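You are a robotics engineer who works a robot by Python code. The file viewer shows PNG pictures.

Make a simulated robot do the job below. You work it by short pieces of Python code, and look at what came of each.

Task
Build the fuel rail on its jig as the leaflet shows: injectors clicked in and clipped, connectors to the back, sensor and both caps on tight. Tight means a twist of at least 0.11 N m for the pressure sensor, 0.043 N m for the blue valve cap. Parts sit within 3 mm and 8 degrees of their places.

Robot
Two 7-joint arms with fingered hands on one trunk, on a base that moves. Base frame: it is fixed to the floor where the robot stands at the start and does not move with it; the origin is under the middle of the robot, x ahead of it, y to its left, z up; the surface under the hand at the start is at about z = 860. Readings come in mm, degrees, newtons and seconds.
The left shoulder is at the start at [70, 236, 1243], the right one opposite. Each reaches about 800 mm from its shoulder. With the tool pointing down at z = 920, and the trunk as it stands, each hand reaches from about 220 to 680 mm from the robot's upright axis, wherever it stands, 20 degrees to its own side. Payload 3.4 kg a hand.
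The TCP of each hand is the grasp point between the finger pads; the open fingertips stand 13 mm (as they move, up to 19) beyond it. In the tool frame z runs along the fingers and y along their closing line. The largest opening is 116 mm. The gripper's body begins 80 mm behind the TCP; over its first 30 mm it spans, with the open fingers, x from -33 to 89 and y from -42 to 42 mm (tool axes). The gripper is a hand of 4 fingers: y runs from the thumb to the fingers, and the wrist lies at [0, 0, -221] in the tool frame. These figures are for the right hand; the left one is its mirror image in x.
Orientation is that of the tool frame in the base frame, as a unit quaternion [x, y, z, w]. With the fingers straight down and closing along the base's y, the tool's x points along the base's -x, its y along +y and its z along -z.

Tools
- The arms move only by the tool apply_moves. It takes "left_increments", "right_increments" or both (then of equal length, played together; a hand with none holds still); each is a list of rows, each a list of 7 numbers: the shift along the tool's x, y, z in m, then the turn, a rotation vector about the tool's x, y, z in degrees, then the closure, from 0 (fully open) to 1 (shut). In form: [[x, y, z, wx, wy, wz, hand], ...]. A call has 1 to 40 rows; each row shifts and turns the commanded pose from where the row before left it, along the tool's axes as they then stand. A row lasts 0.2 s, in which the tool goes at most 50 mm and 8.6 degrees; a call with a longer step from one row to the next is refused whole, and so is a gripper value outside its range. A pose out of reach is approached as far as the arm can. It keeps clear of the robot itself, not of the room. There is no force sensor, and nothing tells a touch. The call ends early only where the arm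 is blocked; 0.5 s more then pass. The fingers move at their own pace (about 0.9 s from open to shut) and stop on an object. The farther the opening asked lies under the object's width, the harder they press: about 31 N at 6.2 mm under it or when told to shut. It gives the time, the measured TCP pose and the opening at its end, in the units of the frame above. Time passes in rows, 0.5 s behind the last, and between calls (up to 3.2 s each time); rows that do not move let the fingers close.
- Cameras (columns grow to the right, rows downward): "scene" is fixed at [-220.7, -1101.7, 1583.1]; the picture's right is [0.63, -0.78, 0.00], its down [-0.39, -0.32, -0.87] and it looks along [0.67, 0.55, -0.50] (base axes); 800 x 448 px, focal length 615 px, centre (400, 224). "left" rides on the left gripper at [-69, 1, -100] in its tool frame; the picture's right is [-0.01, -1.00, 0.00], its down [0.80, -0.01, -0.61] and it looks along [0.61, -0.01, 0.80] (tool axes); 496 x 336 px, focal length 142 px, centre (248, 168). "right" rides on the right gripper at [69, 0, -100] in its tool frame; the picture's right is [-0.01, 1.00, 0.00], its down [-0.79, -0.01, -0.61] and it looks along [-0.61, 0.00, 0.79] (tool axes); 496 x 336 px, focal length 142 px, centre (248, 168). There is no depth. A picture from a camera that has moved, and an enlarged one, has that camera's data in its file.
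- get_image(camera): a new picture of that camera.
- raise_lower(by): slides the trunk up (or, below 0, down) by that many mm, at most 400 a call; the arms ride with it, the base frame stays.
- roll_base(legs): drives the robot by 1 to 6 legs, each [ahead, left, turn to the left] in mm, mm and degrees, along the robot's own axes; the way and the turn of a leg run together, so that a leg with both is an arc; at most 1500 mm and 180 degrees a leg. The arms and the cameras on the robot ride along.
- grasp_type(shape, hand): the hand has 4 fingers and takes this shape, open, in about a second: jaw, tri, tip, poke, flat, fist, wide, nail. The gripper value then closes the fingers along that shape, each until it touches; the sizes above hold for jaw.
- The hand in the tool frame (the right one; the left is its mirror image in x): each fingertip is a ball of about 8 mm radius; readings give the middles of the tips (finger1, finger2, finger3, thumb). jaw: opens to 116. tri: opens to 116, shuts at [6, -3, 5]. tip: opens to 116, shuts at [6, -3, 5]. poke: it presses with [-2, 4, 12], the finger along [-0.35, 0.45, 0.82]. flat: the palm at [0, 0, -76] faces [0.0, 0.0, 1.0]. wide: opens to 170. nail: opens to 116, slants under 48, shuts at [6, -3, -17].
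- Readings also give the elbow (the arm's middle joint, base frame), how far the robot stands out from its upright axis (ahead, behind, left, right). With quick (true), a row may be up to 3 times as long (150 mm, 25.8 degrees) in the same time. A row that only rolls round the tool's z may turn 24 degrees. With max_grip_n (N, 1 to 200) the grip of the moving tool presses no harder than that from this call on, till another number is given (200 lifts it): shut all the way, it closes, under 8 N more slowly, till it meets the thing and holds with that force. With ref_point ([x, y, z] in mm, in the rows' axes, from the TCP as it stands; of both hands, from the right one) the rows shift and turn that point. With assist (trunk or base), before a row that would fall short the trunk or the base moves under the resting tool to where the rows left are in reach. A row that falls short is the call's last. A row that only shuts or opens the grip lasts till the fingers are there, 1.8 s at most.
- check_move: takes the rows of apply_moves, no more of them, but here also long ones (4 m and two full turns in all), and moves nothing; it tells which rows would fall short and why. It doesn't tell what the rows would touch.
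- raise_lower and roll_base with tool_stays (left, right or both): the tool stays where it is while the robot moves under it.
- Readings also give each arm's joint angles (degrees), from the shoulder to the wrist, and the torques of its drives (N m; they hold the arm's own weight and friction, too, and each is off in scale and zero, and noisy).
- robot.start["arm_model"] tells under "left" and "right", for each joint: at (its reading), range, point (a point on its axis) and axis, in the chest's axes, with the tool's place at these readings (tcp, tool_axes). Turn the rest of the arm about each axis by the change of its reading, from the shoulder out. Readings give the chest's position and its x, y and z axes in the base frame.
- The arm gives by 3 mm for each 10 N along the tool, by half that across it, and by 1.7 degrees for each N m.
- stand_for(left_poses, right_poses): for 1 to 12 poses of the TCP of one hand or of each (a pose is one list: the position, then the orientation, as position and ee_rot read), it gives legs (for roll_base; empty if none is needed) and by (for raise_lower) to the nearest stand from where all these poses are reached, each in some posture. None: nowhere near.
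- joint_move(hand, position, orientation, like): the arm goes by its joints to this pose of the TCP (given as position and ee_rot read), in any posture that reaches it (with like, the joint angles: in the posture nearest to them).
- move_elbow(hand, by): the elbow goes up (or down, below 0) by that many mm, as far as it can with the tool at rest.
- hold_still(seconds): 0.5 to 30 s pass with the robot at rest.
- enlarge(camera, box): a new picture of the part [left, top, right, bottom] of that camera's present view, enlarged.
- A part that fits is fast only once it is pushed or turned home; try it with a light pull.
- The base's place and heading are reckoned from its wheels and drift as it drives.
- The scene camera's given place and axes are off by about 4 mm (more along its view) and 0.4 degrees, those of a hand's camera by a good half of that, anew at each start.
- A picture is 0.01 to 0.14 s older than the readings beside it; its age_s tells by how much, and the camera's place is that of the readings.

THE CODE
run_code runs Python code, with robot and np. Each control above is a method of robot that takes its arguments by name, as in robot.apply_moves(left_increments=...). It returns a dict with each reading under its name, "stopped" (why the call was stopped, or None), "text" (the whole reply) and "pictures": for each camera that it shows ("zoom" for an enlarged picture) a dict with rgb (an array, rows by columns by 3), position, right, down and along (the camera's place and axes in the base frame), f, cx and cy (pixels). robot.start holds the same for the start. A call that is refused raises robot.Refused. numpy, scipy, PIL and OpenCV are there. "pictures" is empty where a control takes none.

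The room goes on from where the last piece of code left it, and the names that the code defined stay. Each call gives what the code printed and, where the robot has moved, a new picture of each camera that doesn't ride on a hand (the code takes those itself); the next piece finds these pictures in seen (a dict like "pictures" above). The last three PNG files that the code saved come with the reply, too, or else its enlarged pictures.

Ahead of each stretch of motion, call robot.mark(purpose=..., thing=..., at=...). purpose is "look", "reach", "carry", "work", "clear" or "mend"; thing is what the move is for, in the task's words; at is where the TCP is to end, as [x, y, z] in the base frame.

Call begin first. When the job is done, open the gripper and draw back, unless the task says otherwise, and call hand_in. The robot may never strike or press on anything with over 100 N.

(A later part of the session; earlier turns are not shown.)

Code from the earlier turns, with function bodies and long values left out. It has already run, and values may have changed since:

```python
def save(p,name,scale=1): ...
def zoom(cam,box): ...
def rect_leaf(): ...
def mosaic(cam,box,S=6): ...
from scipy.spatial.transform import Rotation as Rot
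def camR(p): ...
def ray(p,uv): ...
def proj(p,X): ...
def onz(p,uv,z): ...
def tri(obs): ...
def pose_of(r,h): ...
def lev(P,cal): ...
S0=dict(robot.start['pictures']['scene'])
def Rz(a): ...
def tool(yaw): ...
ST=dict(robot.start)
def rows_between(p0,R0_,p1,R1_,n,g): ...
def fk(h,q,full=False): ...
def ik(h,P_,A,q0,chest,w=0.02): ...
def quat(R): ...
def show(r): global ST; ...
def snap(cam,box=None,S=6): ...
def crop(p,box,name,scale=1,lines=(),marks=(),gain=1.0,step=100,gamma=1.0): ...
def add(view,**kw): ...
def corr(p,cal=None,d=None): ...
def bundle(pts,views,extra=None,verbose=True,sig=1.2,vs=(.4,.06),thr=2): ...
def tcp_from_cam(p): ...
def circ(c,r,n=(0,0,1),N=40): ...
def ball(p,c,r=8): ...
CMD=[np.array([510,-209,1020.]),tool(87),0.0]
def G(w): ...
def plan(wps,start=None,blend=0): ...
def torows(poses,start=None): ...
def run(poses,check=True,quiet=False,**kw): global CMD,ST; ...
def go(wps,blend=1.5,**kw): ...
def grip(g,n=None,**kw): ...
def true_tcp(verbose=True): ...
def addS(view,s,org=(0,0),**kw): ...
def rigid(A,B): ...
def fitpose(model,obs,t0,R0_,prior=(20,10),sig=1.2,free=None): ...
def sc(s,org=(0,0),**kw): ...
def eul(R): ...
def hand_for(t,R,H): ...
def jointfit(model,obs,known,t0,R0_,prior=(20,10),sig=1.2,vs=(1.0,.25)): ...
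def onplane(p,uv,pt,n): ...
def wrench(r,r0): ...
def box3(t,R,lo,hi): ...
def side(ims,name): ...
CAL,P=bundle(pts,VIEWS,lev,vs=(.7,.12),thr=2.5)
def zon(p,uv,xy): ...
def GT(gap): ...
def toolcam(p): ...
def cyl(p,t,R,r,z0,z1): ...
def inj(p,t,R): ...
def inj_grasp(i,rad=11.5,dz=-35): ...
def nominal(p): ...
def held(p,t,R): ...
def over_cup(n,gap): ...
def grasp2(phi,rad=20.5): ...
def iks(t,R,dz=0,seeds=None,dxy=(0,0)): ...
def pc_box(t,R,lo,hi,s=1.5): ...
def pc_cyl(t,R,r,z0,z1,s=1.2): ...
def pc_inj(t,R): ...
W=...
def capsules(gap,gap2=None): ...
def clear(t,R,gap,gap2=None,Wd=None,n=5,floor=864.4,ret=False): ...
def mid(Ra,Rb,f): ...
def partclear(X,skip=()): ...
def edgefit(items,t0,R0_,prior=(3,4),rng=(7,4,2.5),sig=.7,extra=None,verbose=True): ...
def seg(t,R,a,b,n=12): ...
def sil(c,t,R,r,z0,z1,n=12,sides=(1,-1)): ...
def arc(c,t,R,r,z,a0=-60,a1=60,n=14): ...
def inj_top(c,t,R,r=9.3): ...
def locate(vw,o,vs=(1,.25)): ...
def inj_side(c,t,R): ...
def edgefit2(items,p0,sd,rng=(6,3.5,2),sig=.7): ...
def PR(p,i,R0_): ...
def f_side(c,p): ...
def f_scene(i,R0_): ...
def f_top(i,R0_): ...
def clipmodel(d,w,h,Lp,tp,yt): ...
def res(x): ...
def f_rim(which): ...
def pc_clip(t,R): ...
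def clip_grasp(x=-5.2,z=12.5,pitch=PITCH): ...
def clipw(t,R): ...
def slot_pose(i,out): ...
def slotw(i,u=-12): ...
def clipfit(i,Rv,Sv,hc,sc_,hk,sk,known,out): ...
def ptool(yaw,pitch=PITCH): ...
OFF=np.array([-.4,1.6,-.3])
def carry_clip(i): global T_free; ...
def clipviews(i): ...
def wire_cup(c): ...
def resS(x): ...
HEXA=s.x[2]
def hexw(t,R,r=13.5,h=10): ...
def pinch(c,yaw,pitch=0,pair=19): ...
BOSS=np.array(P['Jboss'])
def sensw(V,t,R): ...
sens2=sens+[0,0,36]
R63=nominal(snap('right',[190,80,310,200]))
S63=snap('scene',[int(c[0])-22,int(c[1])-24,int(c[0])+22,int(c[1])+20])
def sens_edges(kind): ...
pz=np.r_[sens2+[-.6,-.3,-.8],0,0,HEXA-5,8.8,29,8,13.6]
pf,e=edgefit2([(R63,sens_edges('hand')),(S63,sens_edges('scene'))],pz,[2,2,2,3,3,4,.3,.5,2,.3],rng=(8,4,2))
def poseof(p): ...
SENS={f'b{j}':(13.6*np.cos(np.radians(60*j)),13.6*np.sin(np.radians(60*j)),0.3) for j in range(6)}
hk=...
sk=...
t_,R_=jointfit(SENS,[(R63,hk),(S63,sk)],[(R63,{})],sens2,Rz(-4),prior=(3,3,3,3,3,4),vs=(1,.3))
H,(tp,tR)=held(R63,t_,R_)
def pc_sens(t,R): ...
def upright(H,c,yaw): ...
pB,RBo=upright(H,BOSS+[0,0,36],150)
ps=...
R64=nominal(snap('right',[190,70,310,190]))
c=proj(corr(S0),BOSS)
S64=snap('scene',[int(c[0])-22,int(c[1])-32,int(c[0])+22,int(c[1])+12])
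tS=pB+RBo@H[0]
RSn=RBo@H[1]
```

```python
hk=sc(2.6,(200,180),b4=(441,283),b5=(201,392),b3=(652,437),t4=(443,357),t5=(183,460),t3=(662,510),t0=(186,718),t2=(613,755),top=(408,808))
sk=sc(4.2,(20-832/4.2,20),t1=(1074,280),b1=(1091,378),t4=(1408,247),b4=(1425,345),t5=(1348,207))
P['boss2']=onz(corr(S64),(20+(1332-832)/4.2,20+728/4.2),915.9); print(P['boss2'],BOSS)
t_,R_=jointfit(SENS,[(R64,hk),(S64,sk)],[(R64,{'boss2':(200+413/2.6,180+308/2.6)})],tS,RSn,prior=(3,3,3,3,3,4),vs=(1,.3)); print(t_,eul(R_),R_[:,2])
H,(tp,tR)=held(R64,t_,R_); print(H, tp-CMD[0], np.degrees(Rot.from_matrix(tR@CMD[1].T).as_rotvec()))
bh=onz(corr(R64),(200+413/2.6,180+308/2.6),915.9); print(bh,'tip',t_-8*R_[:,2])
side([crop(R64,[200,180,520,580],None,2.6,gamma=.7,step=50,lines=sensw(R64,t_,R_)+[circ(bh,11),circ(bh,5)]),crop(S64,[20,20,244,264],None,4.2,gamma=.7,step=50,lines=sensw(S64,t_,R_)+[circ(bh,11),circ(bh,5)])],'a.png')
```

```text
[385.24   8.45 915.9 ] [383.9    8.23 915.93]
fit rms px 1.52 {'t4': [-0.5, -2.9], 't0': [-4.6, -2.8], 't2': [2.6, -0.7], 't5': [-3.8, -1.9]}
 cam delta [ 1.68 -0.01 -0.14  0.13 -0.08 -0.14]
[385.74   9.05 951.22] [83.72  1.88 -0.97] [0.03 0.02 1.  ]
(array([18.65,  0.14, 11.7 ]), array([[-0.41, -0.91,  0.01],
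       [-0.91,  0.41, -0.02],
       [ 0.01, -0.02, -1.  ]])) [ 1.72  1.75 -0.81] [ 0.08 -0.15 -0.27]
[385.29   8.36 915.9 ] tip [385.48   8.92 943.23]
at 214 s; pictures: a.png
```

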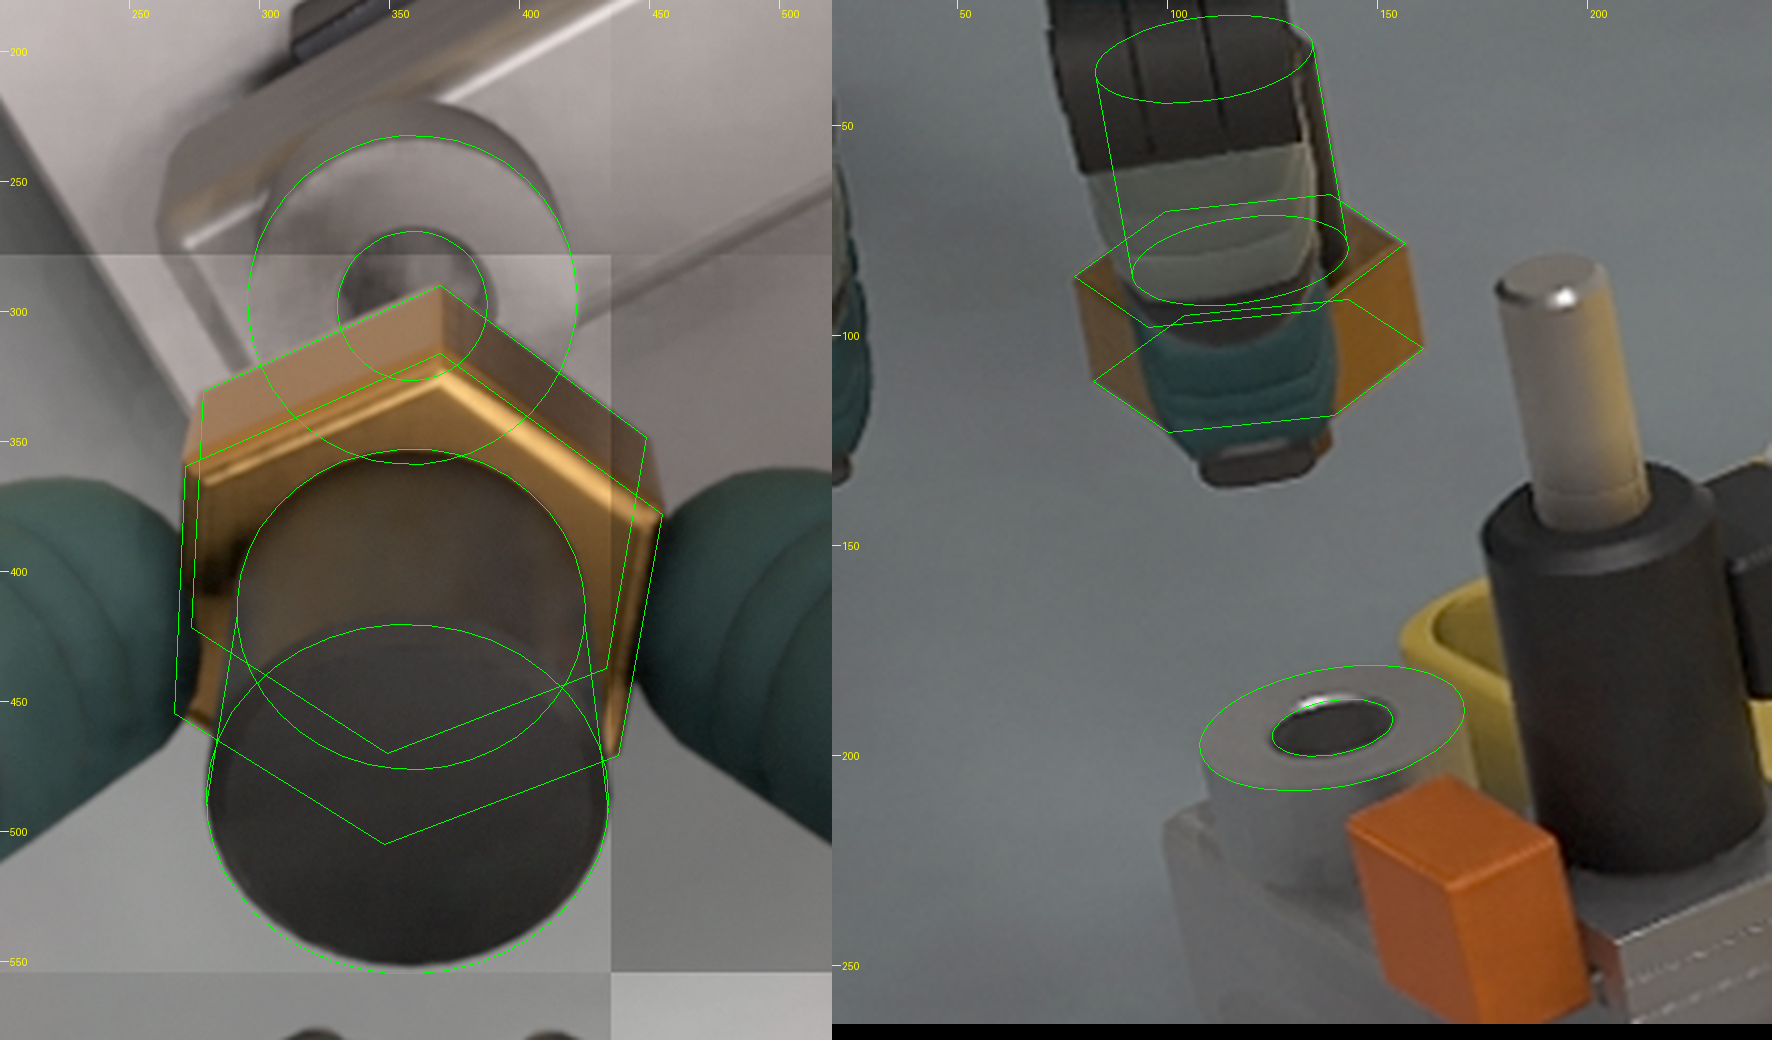

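```python
def bring(t,R,c,cmd=None):
    """commanded pose that moves a held part (now at t,R) so that its origin is at c and its axis vertical"""
    p,Rc=(cmd or CMD)[:2]; Q=Rot.from_rotvec(np.cross(R[:,2],[0,0,1])).as_matrix()
    return np.array(c,float)+Q@(p-t),Q@Rc
BH=np.array([385.27,8.33,915.9])
pB,RBo=bring(t_,R_,BH+[0,0,10]); print(pB-CMD[0],eul(RBo))
go([(pB+[0,0,5],RBo,None,9),(pB,RBo,None,3)],blend=1); T_free=ST['right_joint torques']
R65=nominal(snap('right',[190,70,310,190])); c=proj(corr(S0),BOSS); S65=snap('scene',[int(c[0])-22,int(c[1])-32,int(c[0])+22,int(c[1])+12])
R65['d']=R64['d']; tS=BH+[0,0,10]; RSn=Rz(83.7)
side([crop(R65,[200,220,520,580],None,2.8,gamma=.7,step=50,lines=sensw(R65,tS,RSn)+[circ(BH,11)]),crop(S65,[40,60,244,264],None,4.9,gamma=.7,step=50,lines=sensw(S65,tS,RSn)+[circ(BH,11)])],'a.png')
```

```text
[ -0.88  -0.94 -25.77] [  29.99    0.85 -179.39]
stopped None; time 215.7; right_position [368.2, 17.1, 938.4]; right_grip_width 13.6; right_joint angles [92.2, 43.1, -108.9, 127.2, -100.4, 74.7, 25.5]; right_joint torques [9.18, 0.36, 3.39, 0.7, -0.19, -0.15, -0.13]; right_fingertips [[18.7, 19.8, 3.4], [-18.6, 7.4, 3.5], [-18.8, -4.5, 4.8], [18.9, -18.2, 3.4]]; yaw/tilt [150.1   -0.73   0.52]
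at 216 s; pictures: scene, a.png
```

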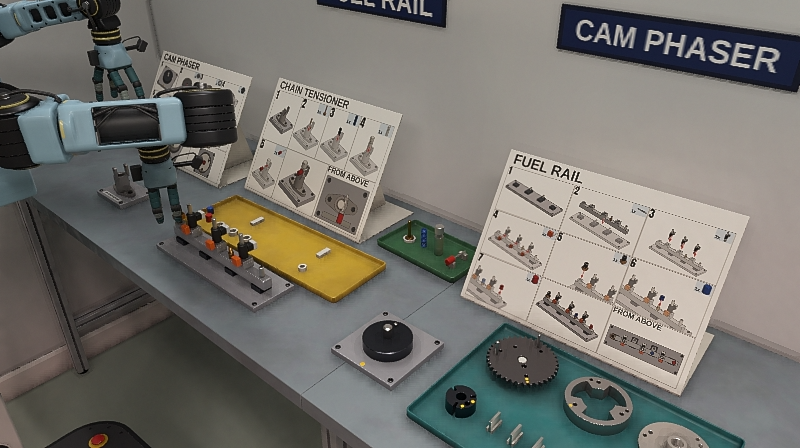

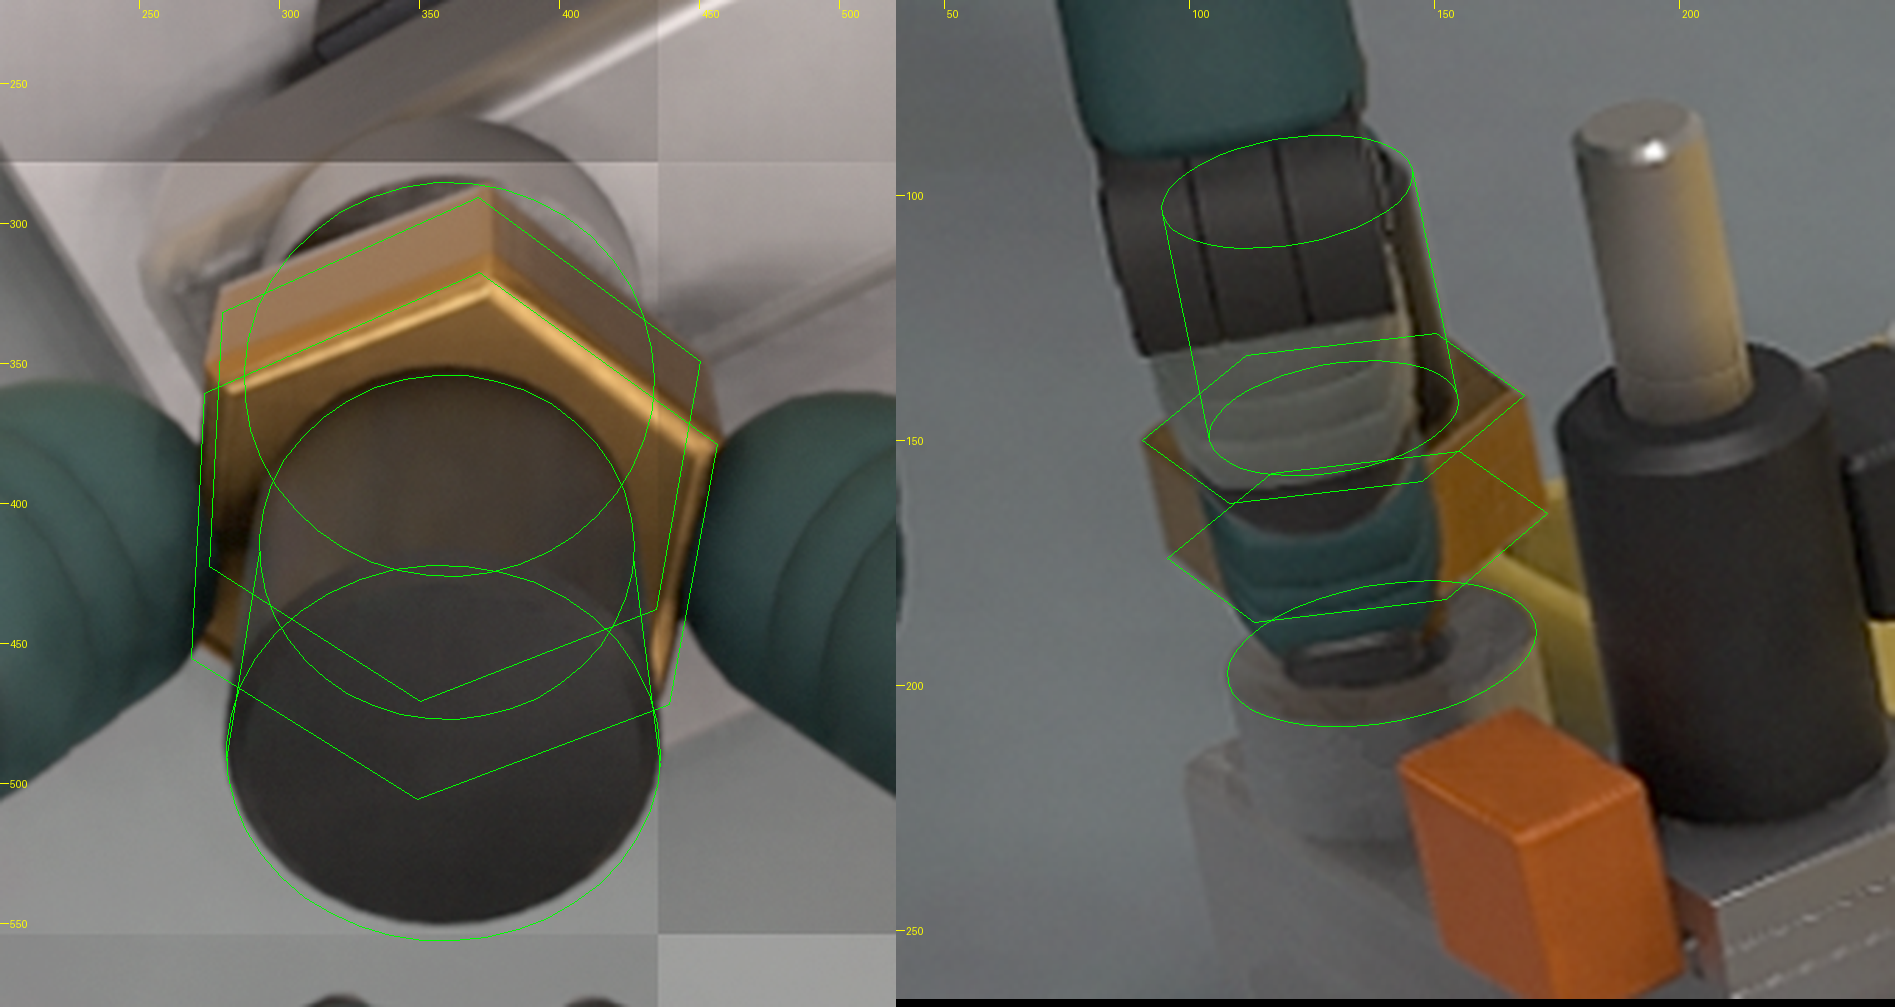

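```python
pB=CMD[0]+CMD[1]@[-.1,-.2,0]
go([(pB+[0,0,-4.5],RBo,None,1.5)],blend=1,quiet=True); print(wrench(ST,T_free))
def sensviews(h,yaw):
    Rv=nominal(snap('right',[190,70,310,190])); c=proj(corr(S0),BOSS); Sv=snap('scene',[int(c[0])-22,int(c[1])-32,int(c[0])+22,int(c[1])+12])
    Rv['d']=R64['d']; tS=BH+[0,0,h]; RSn=Rz(yaw)
    side([crop(Rv,[200,220,520,580],None,2.8,gamma=.7,step=50,lines=[circ(BH,11)]),crop(Sv,[40,60,244,264],None,4.9,gamma=.7,step=50,lines=sensw(Sv,tS,RSn))],'a.png'); return Rv,Sv
R66,S66=sensviews(5.5,83.7)
```

```text
[-0.6  -0.06  2.5  -0.24 -0.2  -0.07]
at 217 s; pictures: scene, a.png
```

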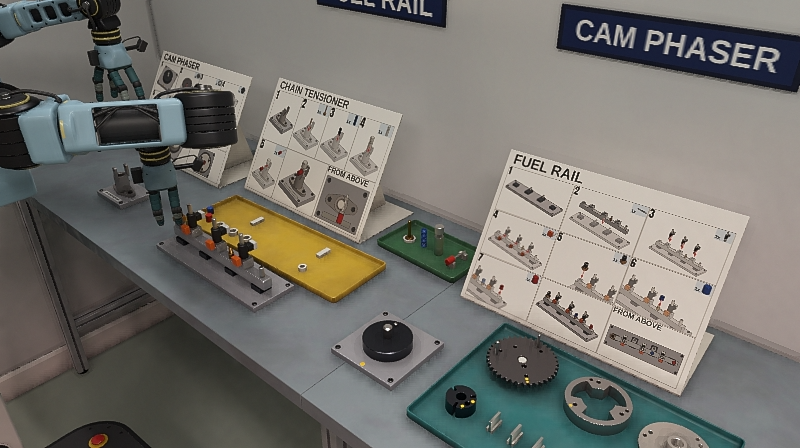

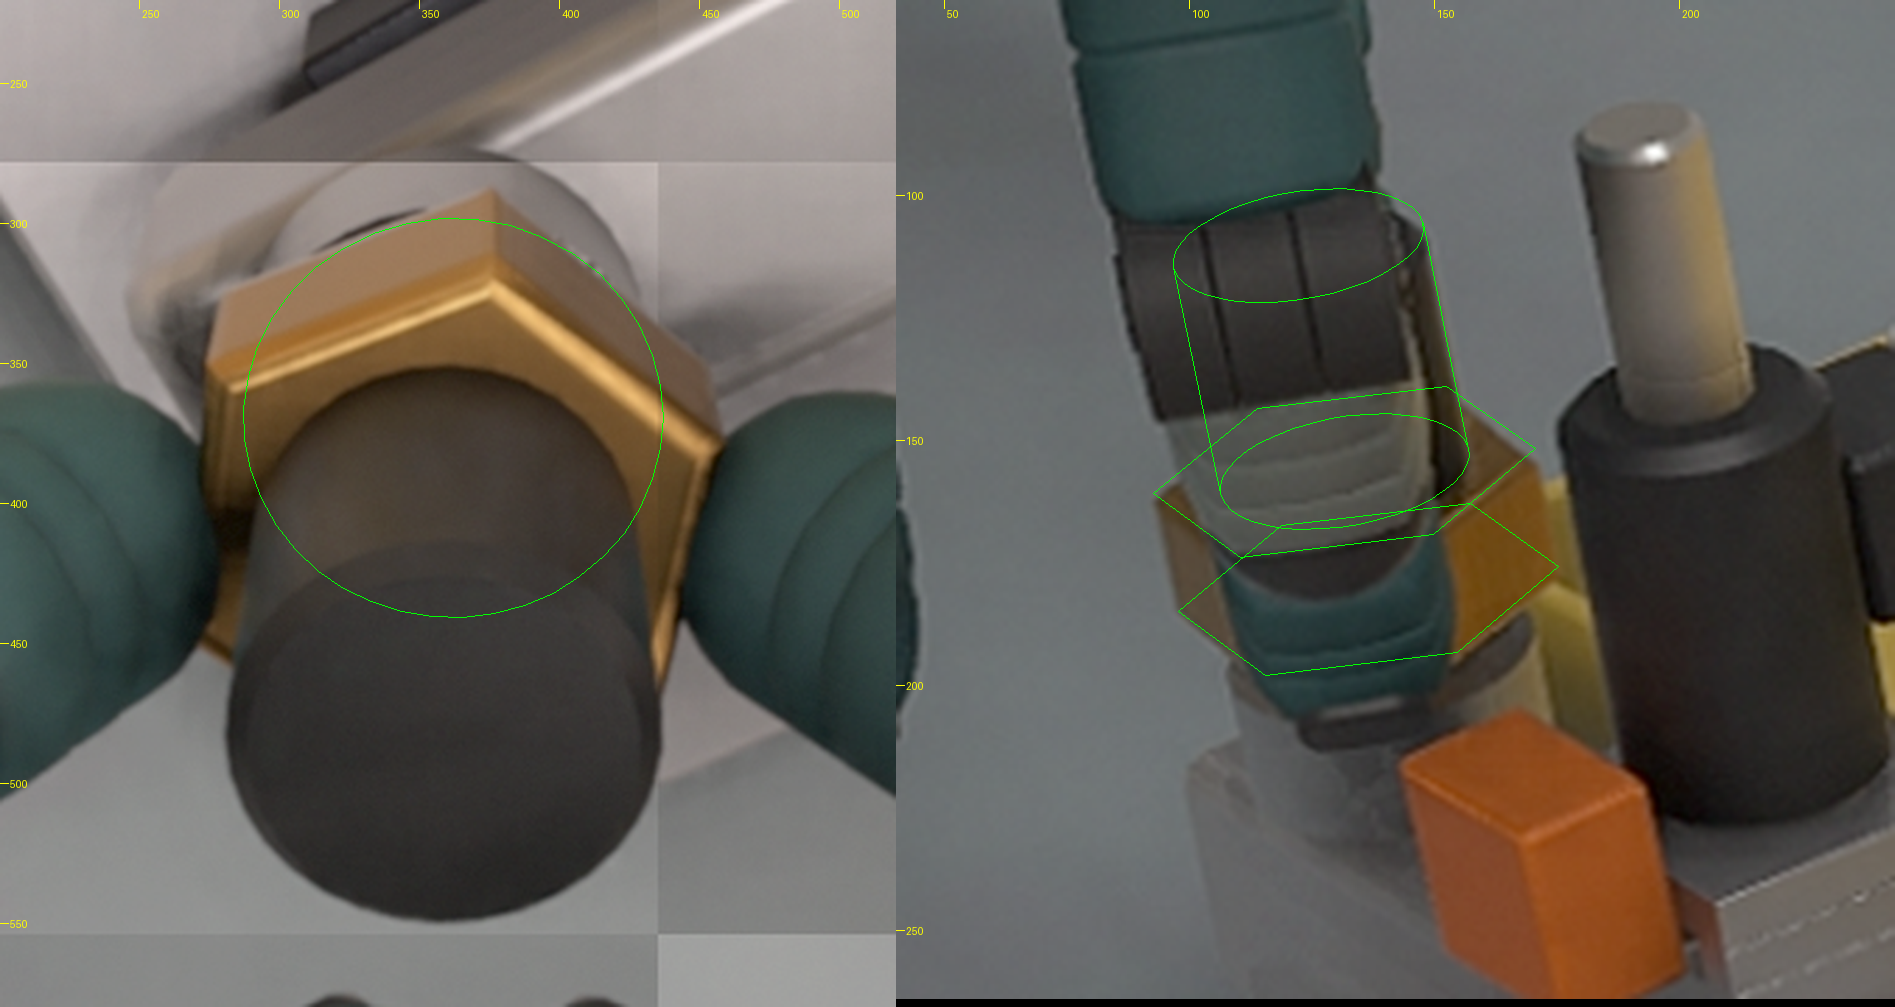

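```python
T_free=ST['right_joint torques']
go([(pB+[0,0,-7.5],RBo,None,1.5)],blend=1); print(wrench(ST,T_free))
R67,S67=sensviews(2.0,83.7)
```

```text
stopped None; time 217.9; right_position [367.1, 16.9, 932.5]; right_grip_width 13.6; right_joint angles [91.5, 43.0, -109.4, 126.9, -101.4, 74.2, 25.5]; right_joint torques [8.62, -0.23, 2.4, 0.58, -0.29, 0.14, -0.04]; right_fingertips [[18.7, 19.8, 3.4], [-18.6, 7.4, 3.5], [-18.8, -4.5, 4.8], [18.9, -18.2, 3.4]]; yaw/tilt [150.1   -0.84   0.49]
[ 0.25  0.36 -5.2  -0.11  0.01 -0.01]
at 218 s; pictures: scene, a.png
```

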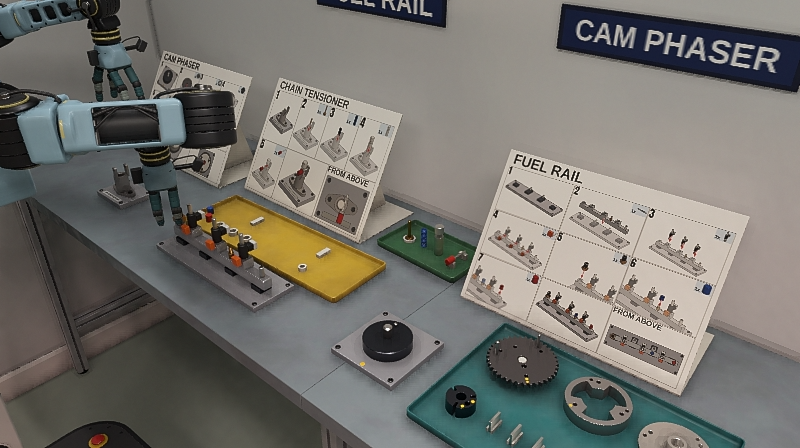

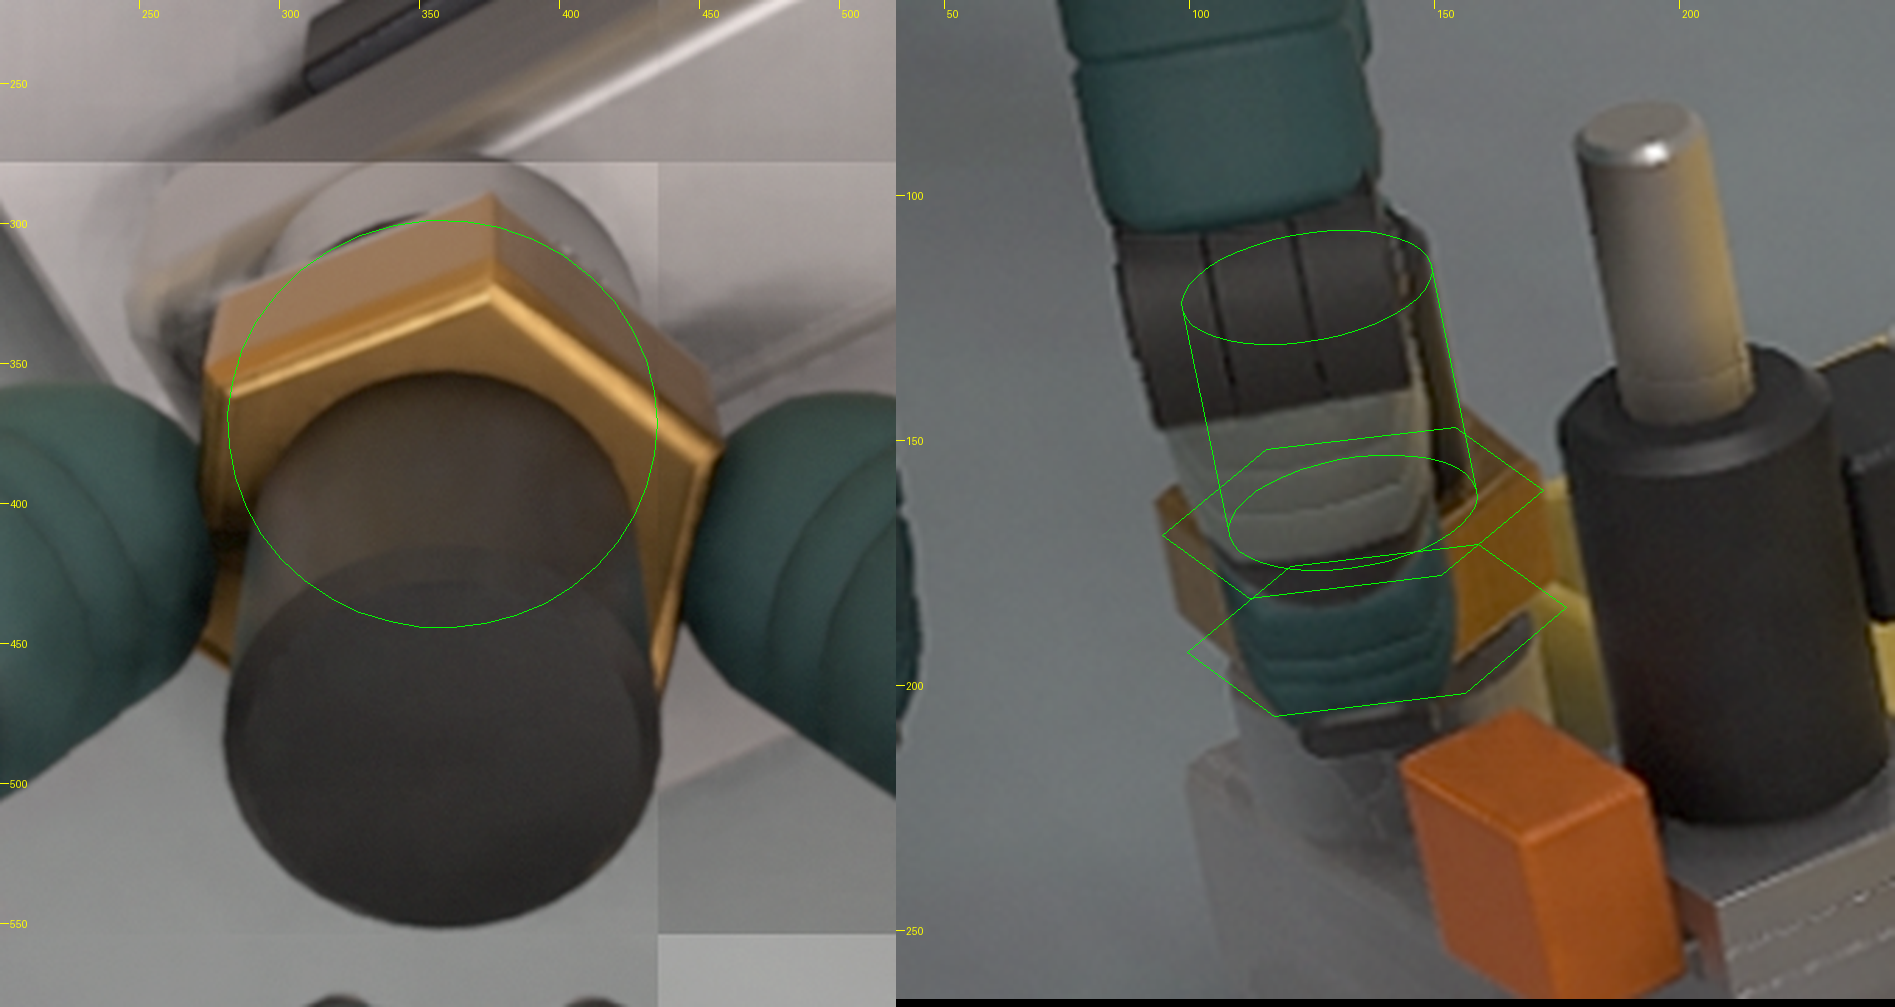

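```python
def turn(c,ang,dz=0,g=None,step=8,start=None,ease=True):
    p,R,g0=start or CMD; n=int(np.ceil(abs(ang)/step))+(1 if ease else 0); w_=np.ones(n)
    if ease and n>2: w_[0]=w_[-1]=.5
    f=np.cumsum(w_)/w_.sum(); c=np.r_[c[0],c[1],0]
    return [(c+Rz(ang*s_)@(p-c)+[0,0,dz*s_],Rz(ang*s_)@R,g0 if g is None else g) for s_ in f]
cS_=CMD[0]+CMD[1]@np.array([19.0,.3,11.7]); print(cS_)
ps=turn(cS_,-120,-.4)
robot.mark(purpose='work',thing='pressure sensor',at=list(ps[-1][0]))
run(ps); print(wrench(ST,T_free))
R68,S68=sensviews(4.7,83.7-120)
```

```text
[383.78   6.53 919.1 ]
stopped None; time 221.7; right_position [402.2, 17.4, 931.8]; right_grip_width 14.1; right_joint angles [85.0, 41.2, -101.9, 118.5, -101.2, 79.5, 139.1]; right_joint torques [8.94, -0.31, 1.97, 1.33, 0.5, 0.22, -0.02]; right_fingertips [[19.2, 18.3, 2.4], [-18.6, 7.4, 3.5], [-18.8, -4.5, 4.8], [18.9, -18.2, 3.4]]; yaw/tilt [29.91 -0.04 -1.06]
[-2.47 -0.11 -2.03  0.04  0.22 -0.04]
at 222 s; pictures: scene, a.png
```

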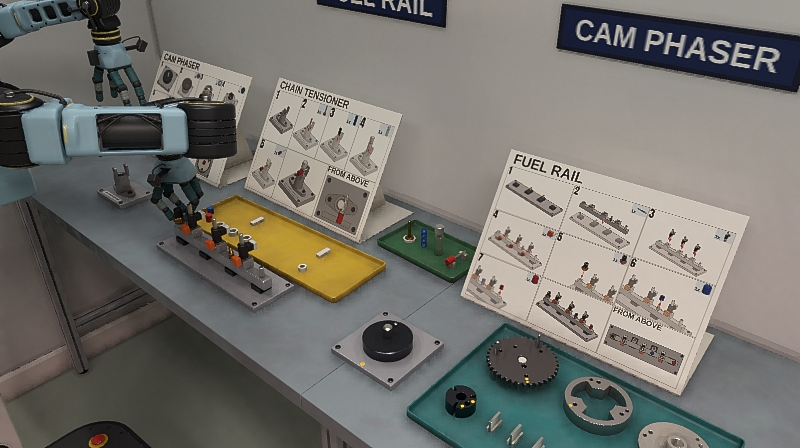

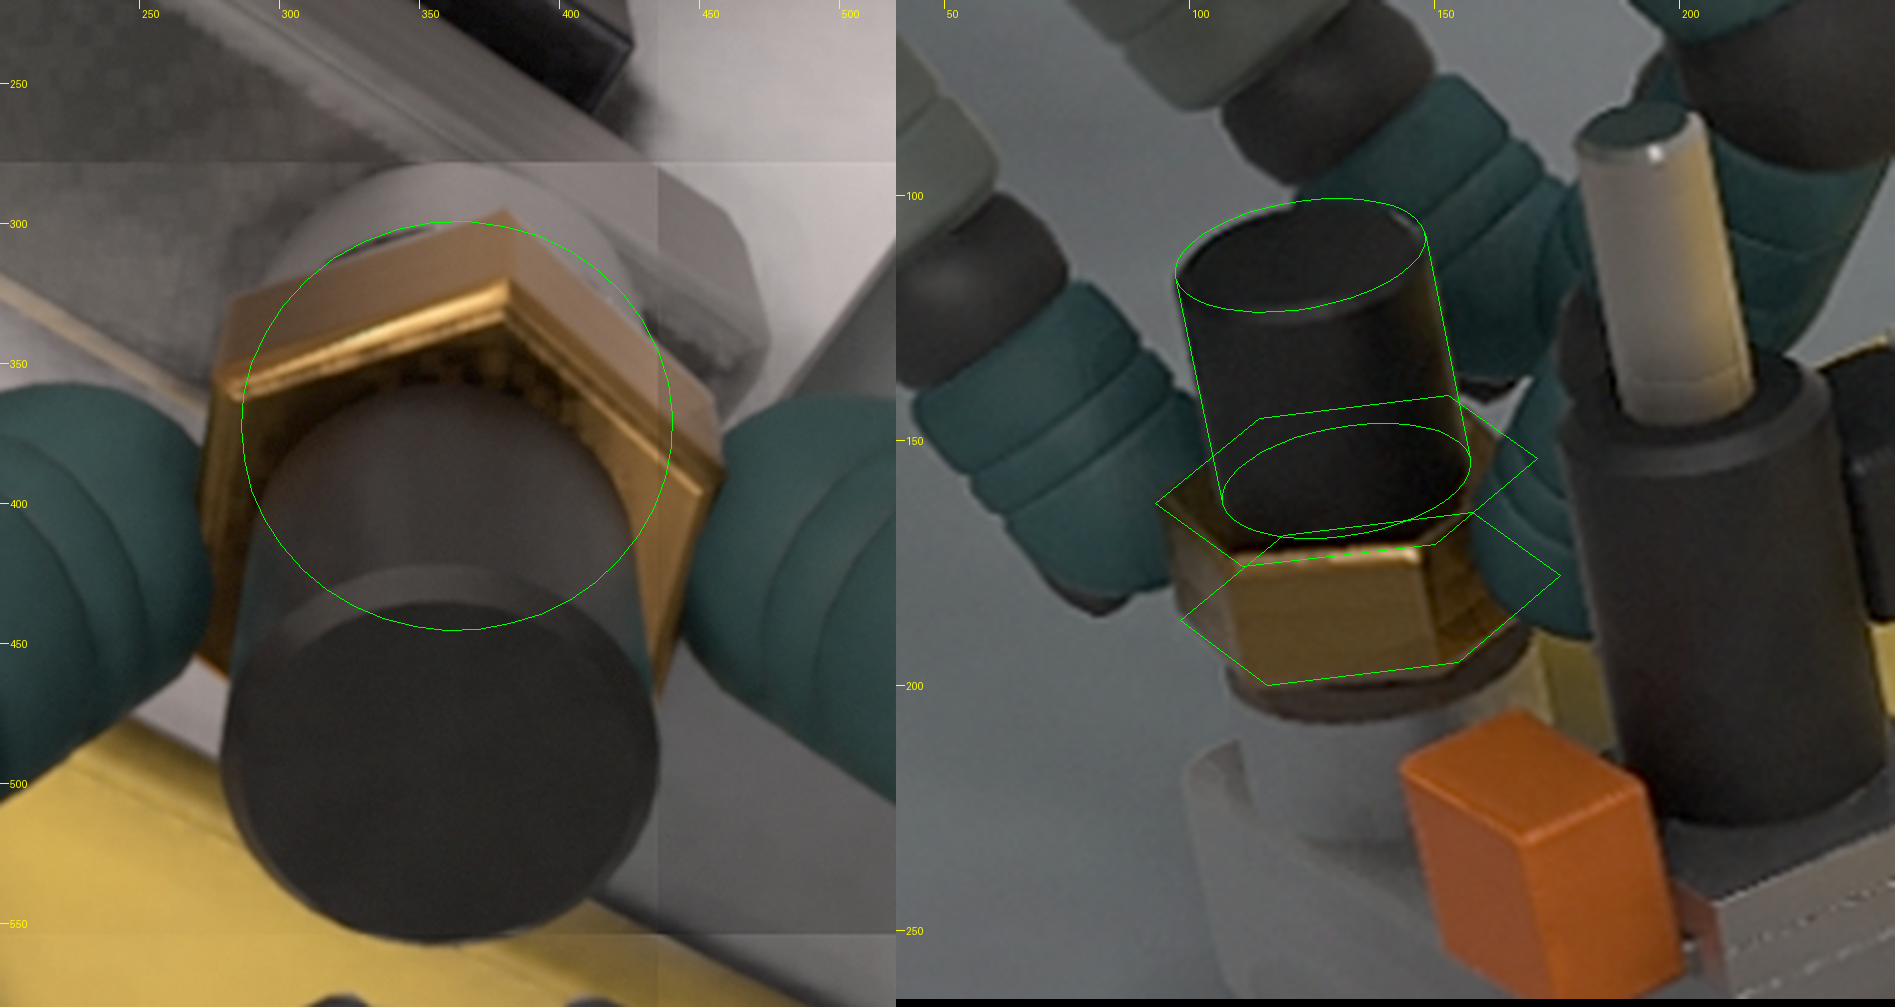

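```python
ims=[crop(V,[80,90,190,240],None,5.6,gamma=.55,step=10,lines=[]) for V in (S66,S67,S68)]
side(ims,'a.png')
```

```text
at 222 s; pictures: a.png
```

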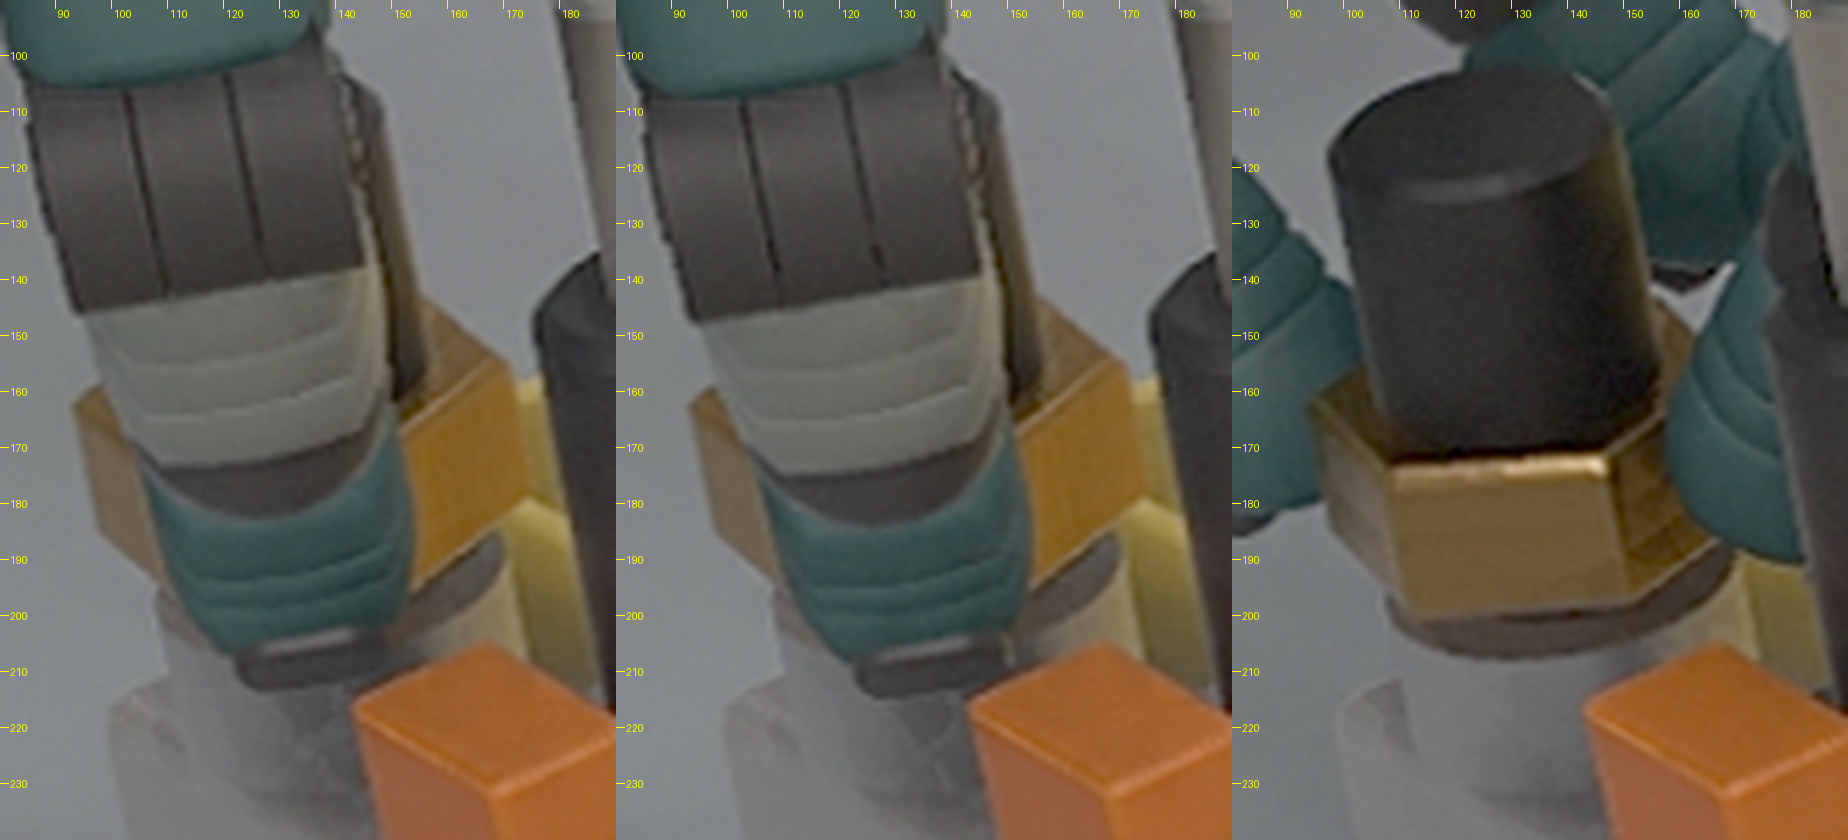

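```python
def hexedges(spec):
    def fn(c,p):
        t=BH+p[:3]; R=Rz(p[3]); hc=lambda j,z:np.array([13.55*np.cos(np.radians(60*j)),13.55*np.sin(np.radians(60*j)),z]); out=[]
        for k,j,a,b in spec:
            if k=='b': out.append(seg(t,R,(1-a)*hc(j,0)+a*hc(j+1,0),(1-b)*hc(j,0)+b*hc(j+1,0)))
            if k=='t': out.append(seg(t,R,(1-a)*hc(j,9.8)+a*hc(j+1,9.8),(1-b)*hc(j,9.8)+b*hc(j+1,9.8)))
            if k=='v': out.append(seg(t,R,hc(j,2),hc(j,8)))
            if k=='s': out+=sil(c,t,R,8.8,a,b,sides=(j,))
            if k=='top': out.append(arc(c,t,R,8.3,28.8,a,b))
        return out
    return fn
spA=[('b',1,.05,.5),('v',1,0,0),('b',3,.15,.8),('v',4,0,0),('t',0,.7,.95),('s',1,18,26)]
spB=[('b',1,.05,.5),('v',1,0,0),('b',3,.15,.6),('b',2,.15,.85),('t',0,.7,.95),('s',1,18,26),('s',-1,18,26),('top',0,100,260)]
ims=[]
for V,sp,y0 in ((S67,spA,83),(S68,spB,81)):
    p_,e=edgefit2([(V,hexedges(sp))],[0,0,4.7,y0],[.25,.25,1,3],rng=(5,3,2)); print(p_,e)
    ims.append(crop(V,[80,90,190,240],None,7,gamma=.55,step=10,lines=hexedges(sp)(corr(V),p_)))
side(ims,'a.png')
side([crop(V,[260,250,470,400],None,4.4,gamma=.6,step=10) for V in (R67,R68)],'b.png')
```

```text
resid [0.2, -0.0, -0.6, 0.1, -0.1, 0.2]
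[-0.08  0.06  4.93 81.19] [0.14 0.24 0.17 1.16]
  resid [0.1, 0.0, -0.7, -0.5, -0.4, -0.8, 0.2, -0.6]
[-0.16  0.01  4.36 76.37] [0.14 0.23 0.16 1.3 ]
at 222 s; pictures: a.png, b.png
```

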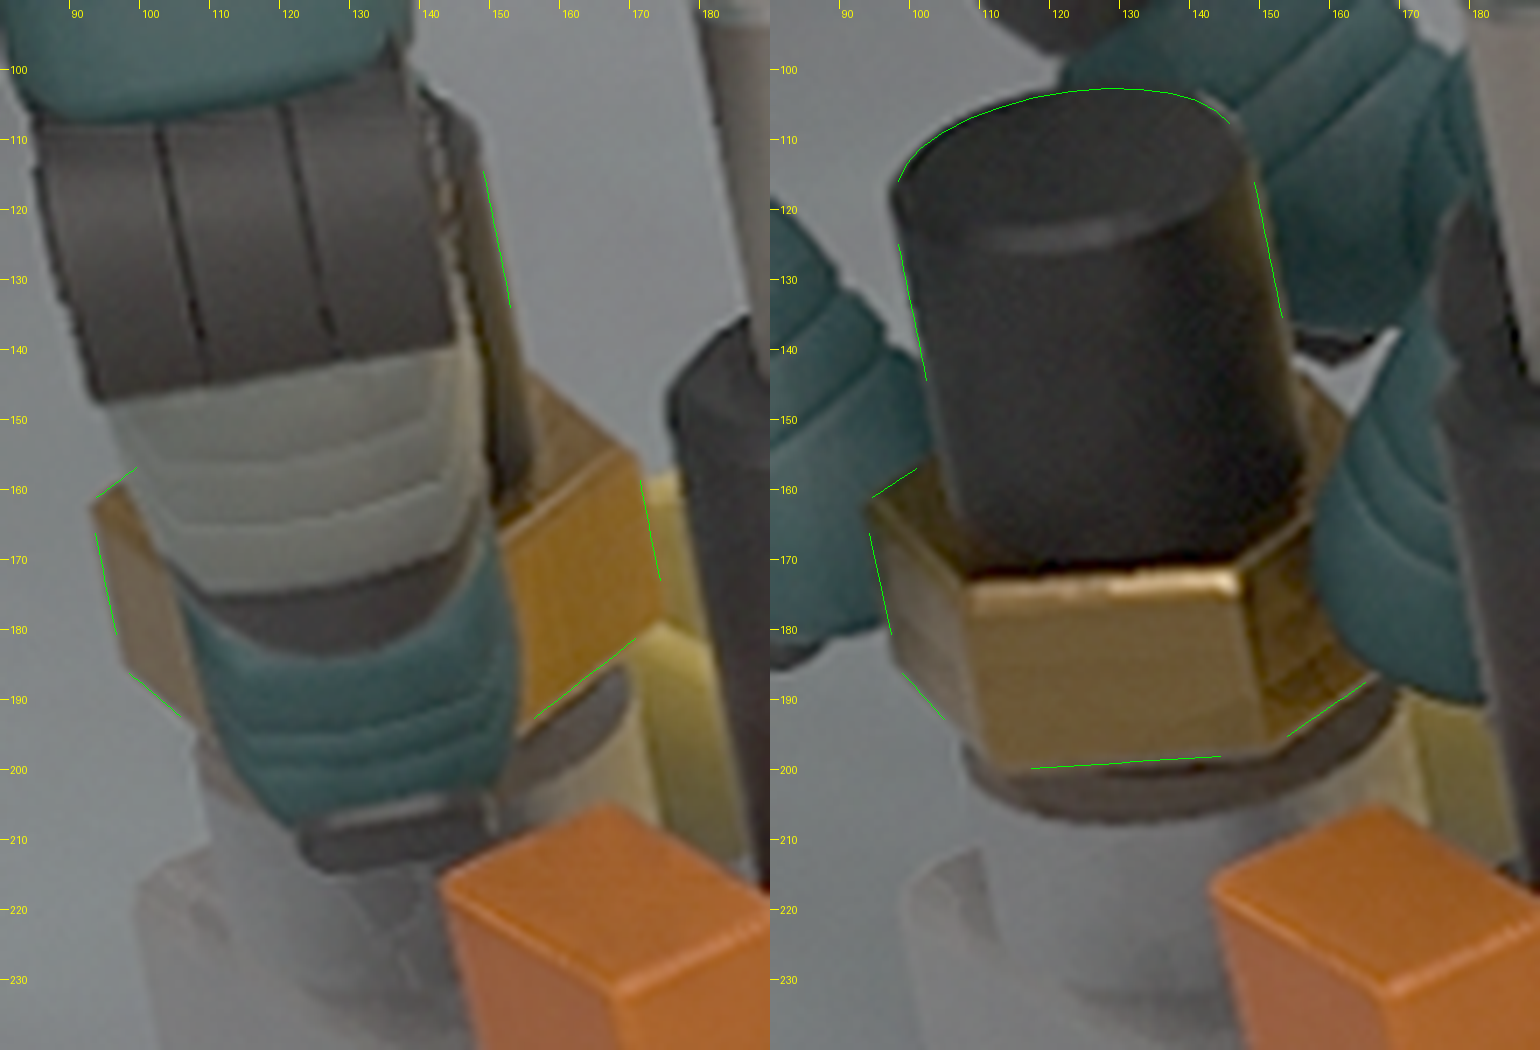

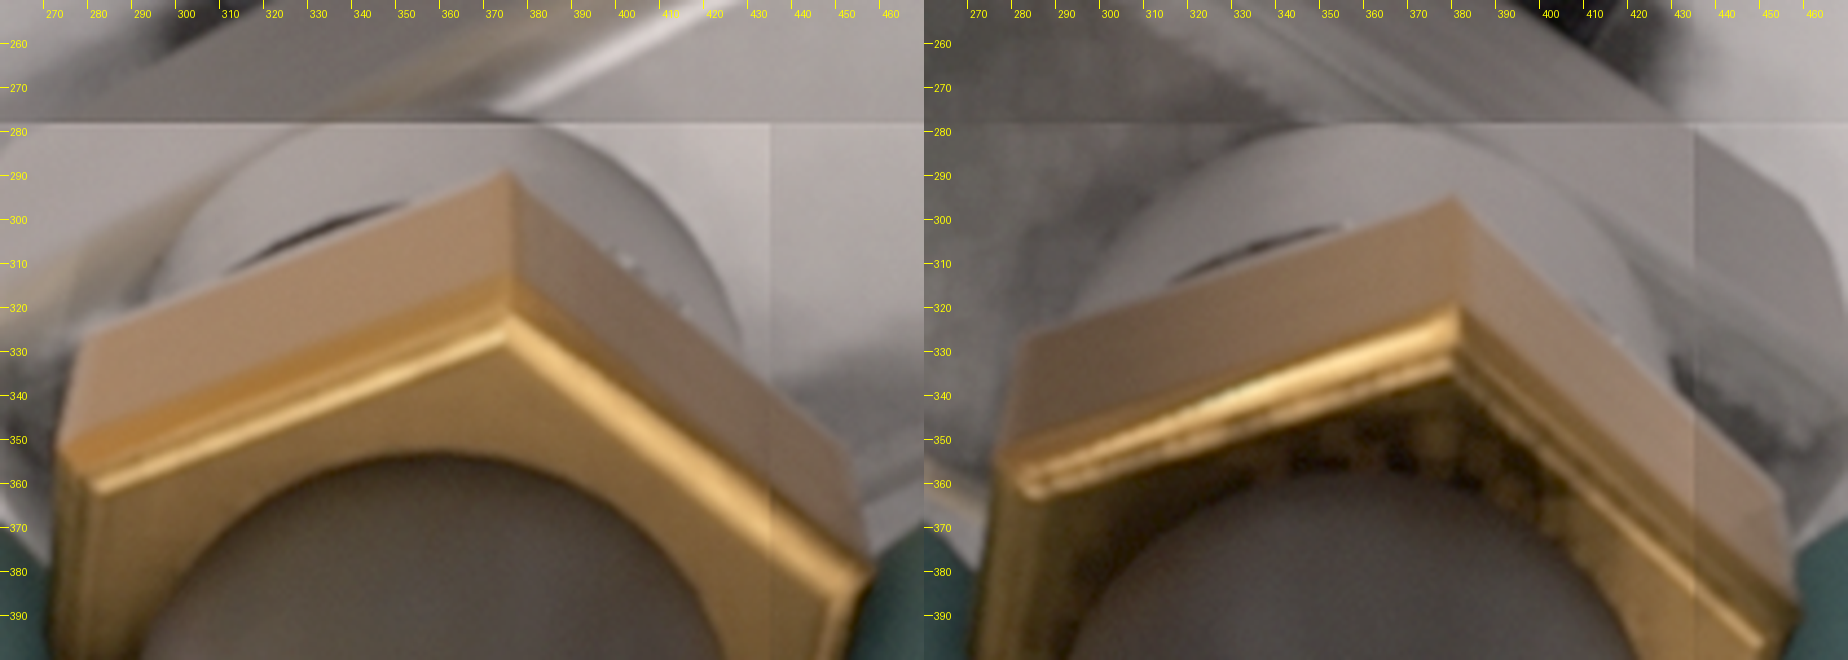

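```python
ZS=pB[2]-10; C150=cS_[:2].copy(); DC=np.array([1.0,.3])
def spose(yaw,h,g):
    c=C150+DC*(150-yaw)/120; R=tool(yaw); p=np.r_[c,0]-R@[19,0,0]; p[2]=ZS+h; return (p,R,g)
def ramp(a,b,step):
    n=int(np.ceil(abs(b-a)/step))+1; w_=np.ones(n); w_[0]=w_[-1]=.5; return list(np.cumsum(w_)/w_.sum())
def cycle(h,dh=.5,y0=30,y1=150,y2=30,go_=35,gc=16):
    ps=[spose(y0,h,G(go_))]
    ps+=[spose(y0+(y1-y0)*f,h,G(go_)) for f in ramp(y0,y1,17.2)]
    ps+=[spose(y1,h,G(gc))]*2
    ps+=[spose(y1+(y2-y1)*f,h-dh*f,G(gc)) for f in ramp(y1,y2,13.4)]
    return ps
ps=cycle(4.4); ps=[(ps[0][0],ps[0][1],G(24))]+ps; print(len(ps),ps[0][0]-CMD[0])
try: run(ps,max_grip_n=12)
except robot.Refused as e: print('refused',e)
R69,S69=sensviews(3.9,76.4)
```

```text
22 [0.87 0.35 2.3 ]
refused row 4 steps farther than a row can; nothing moved
at 222 s; pictures: scene, a.png
```

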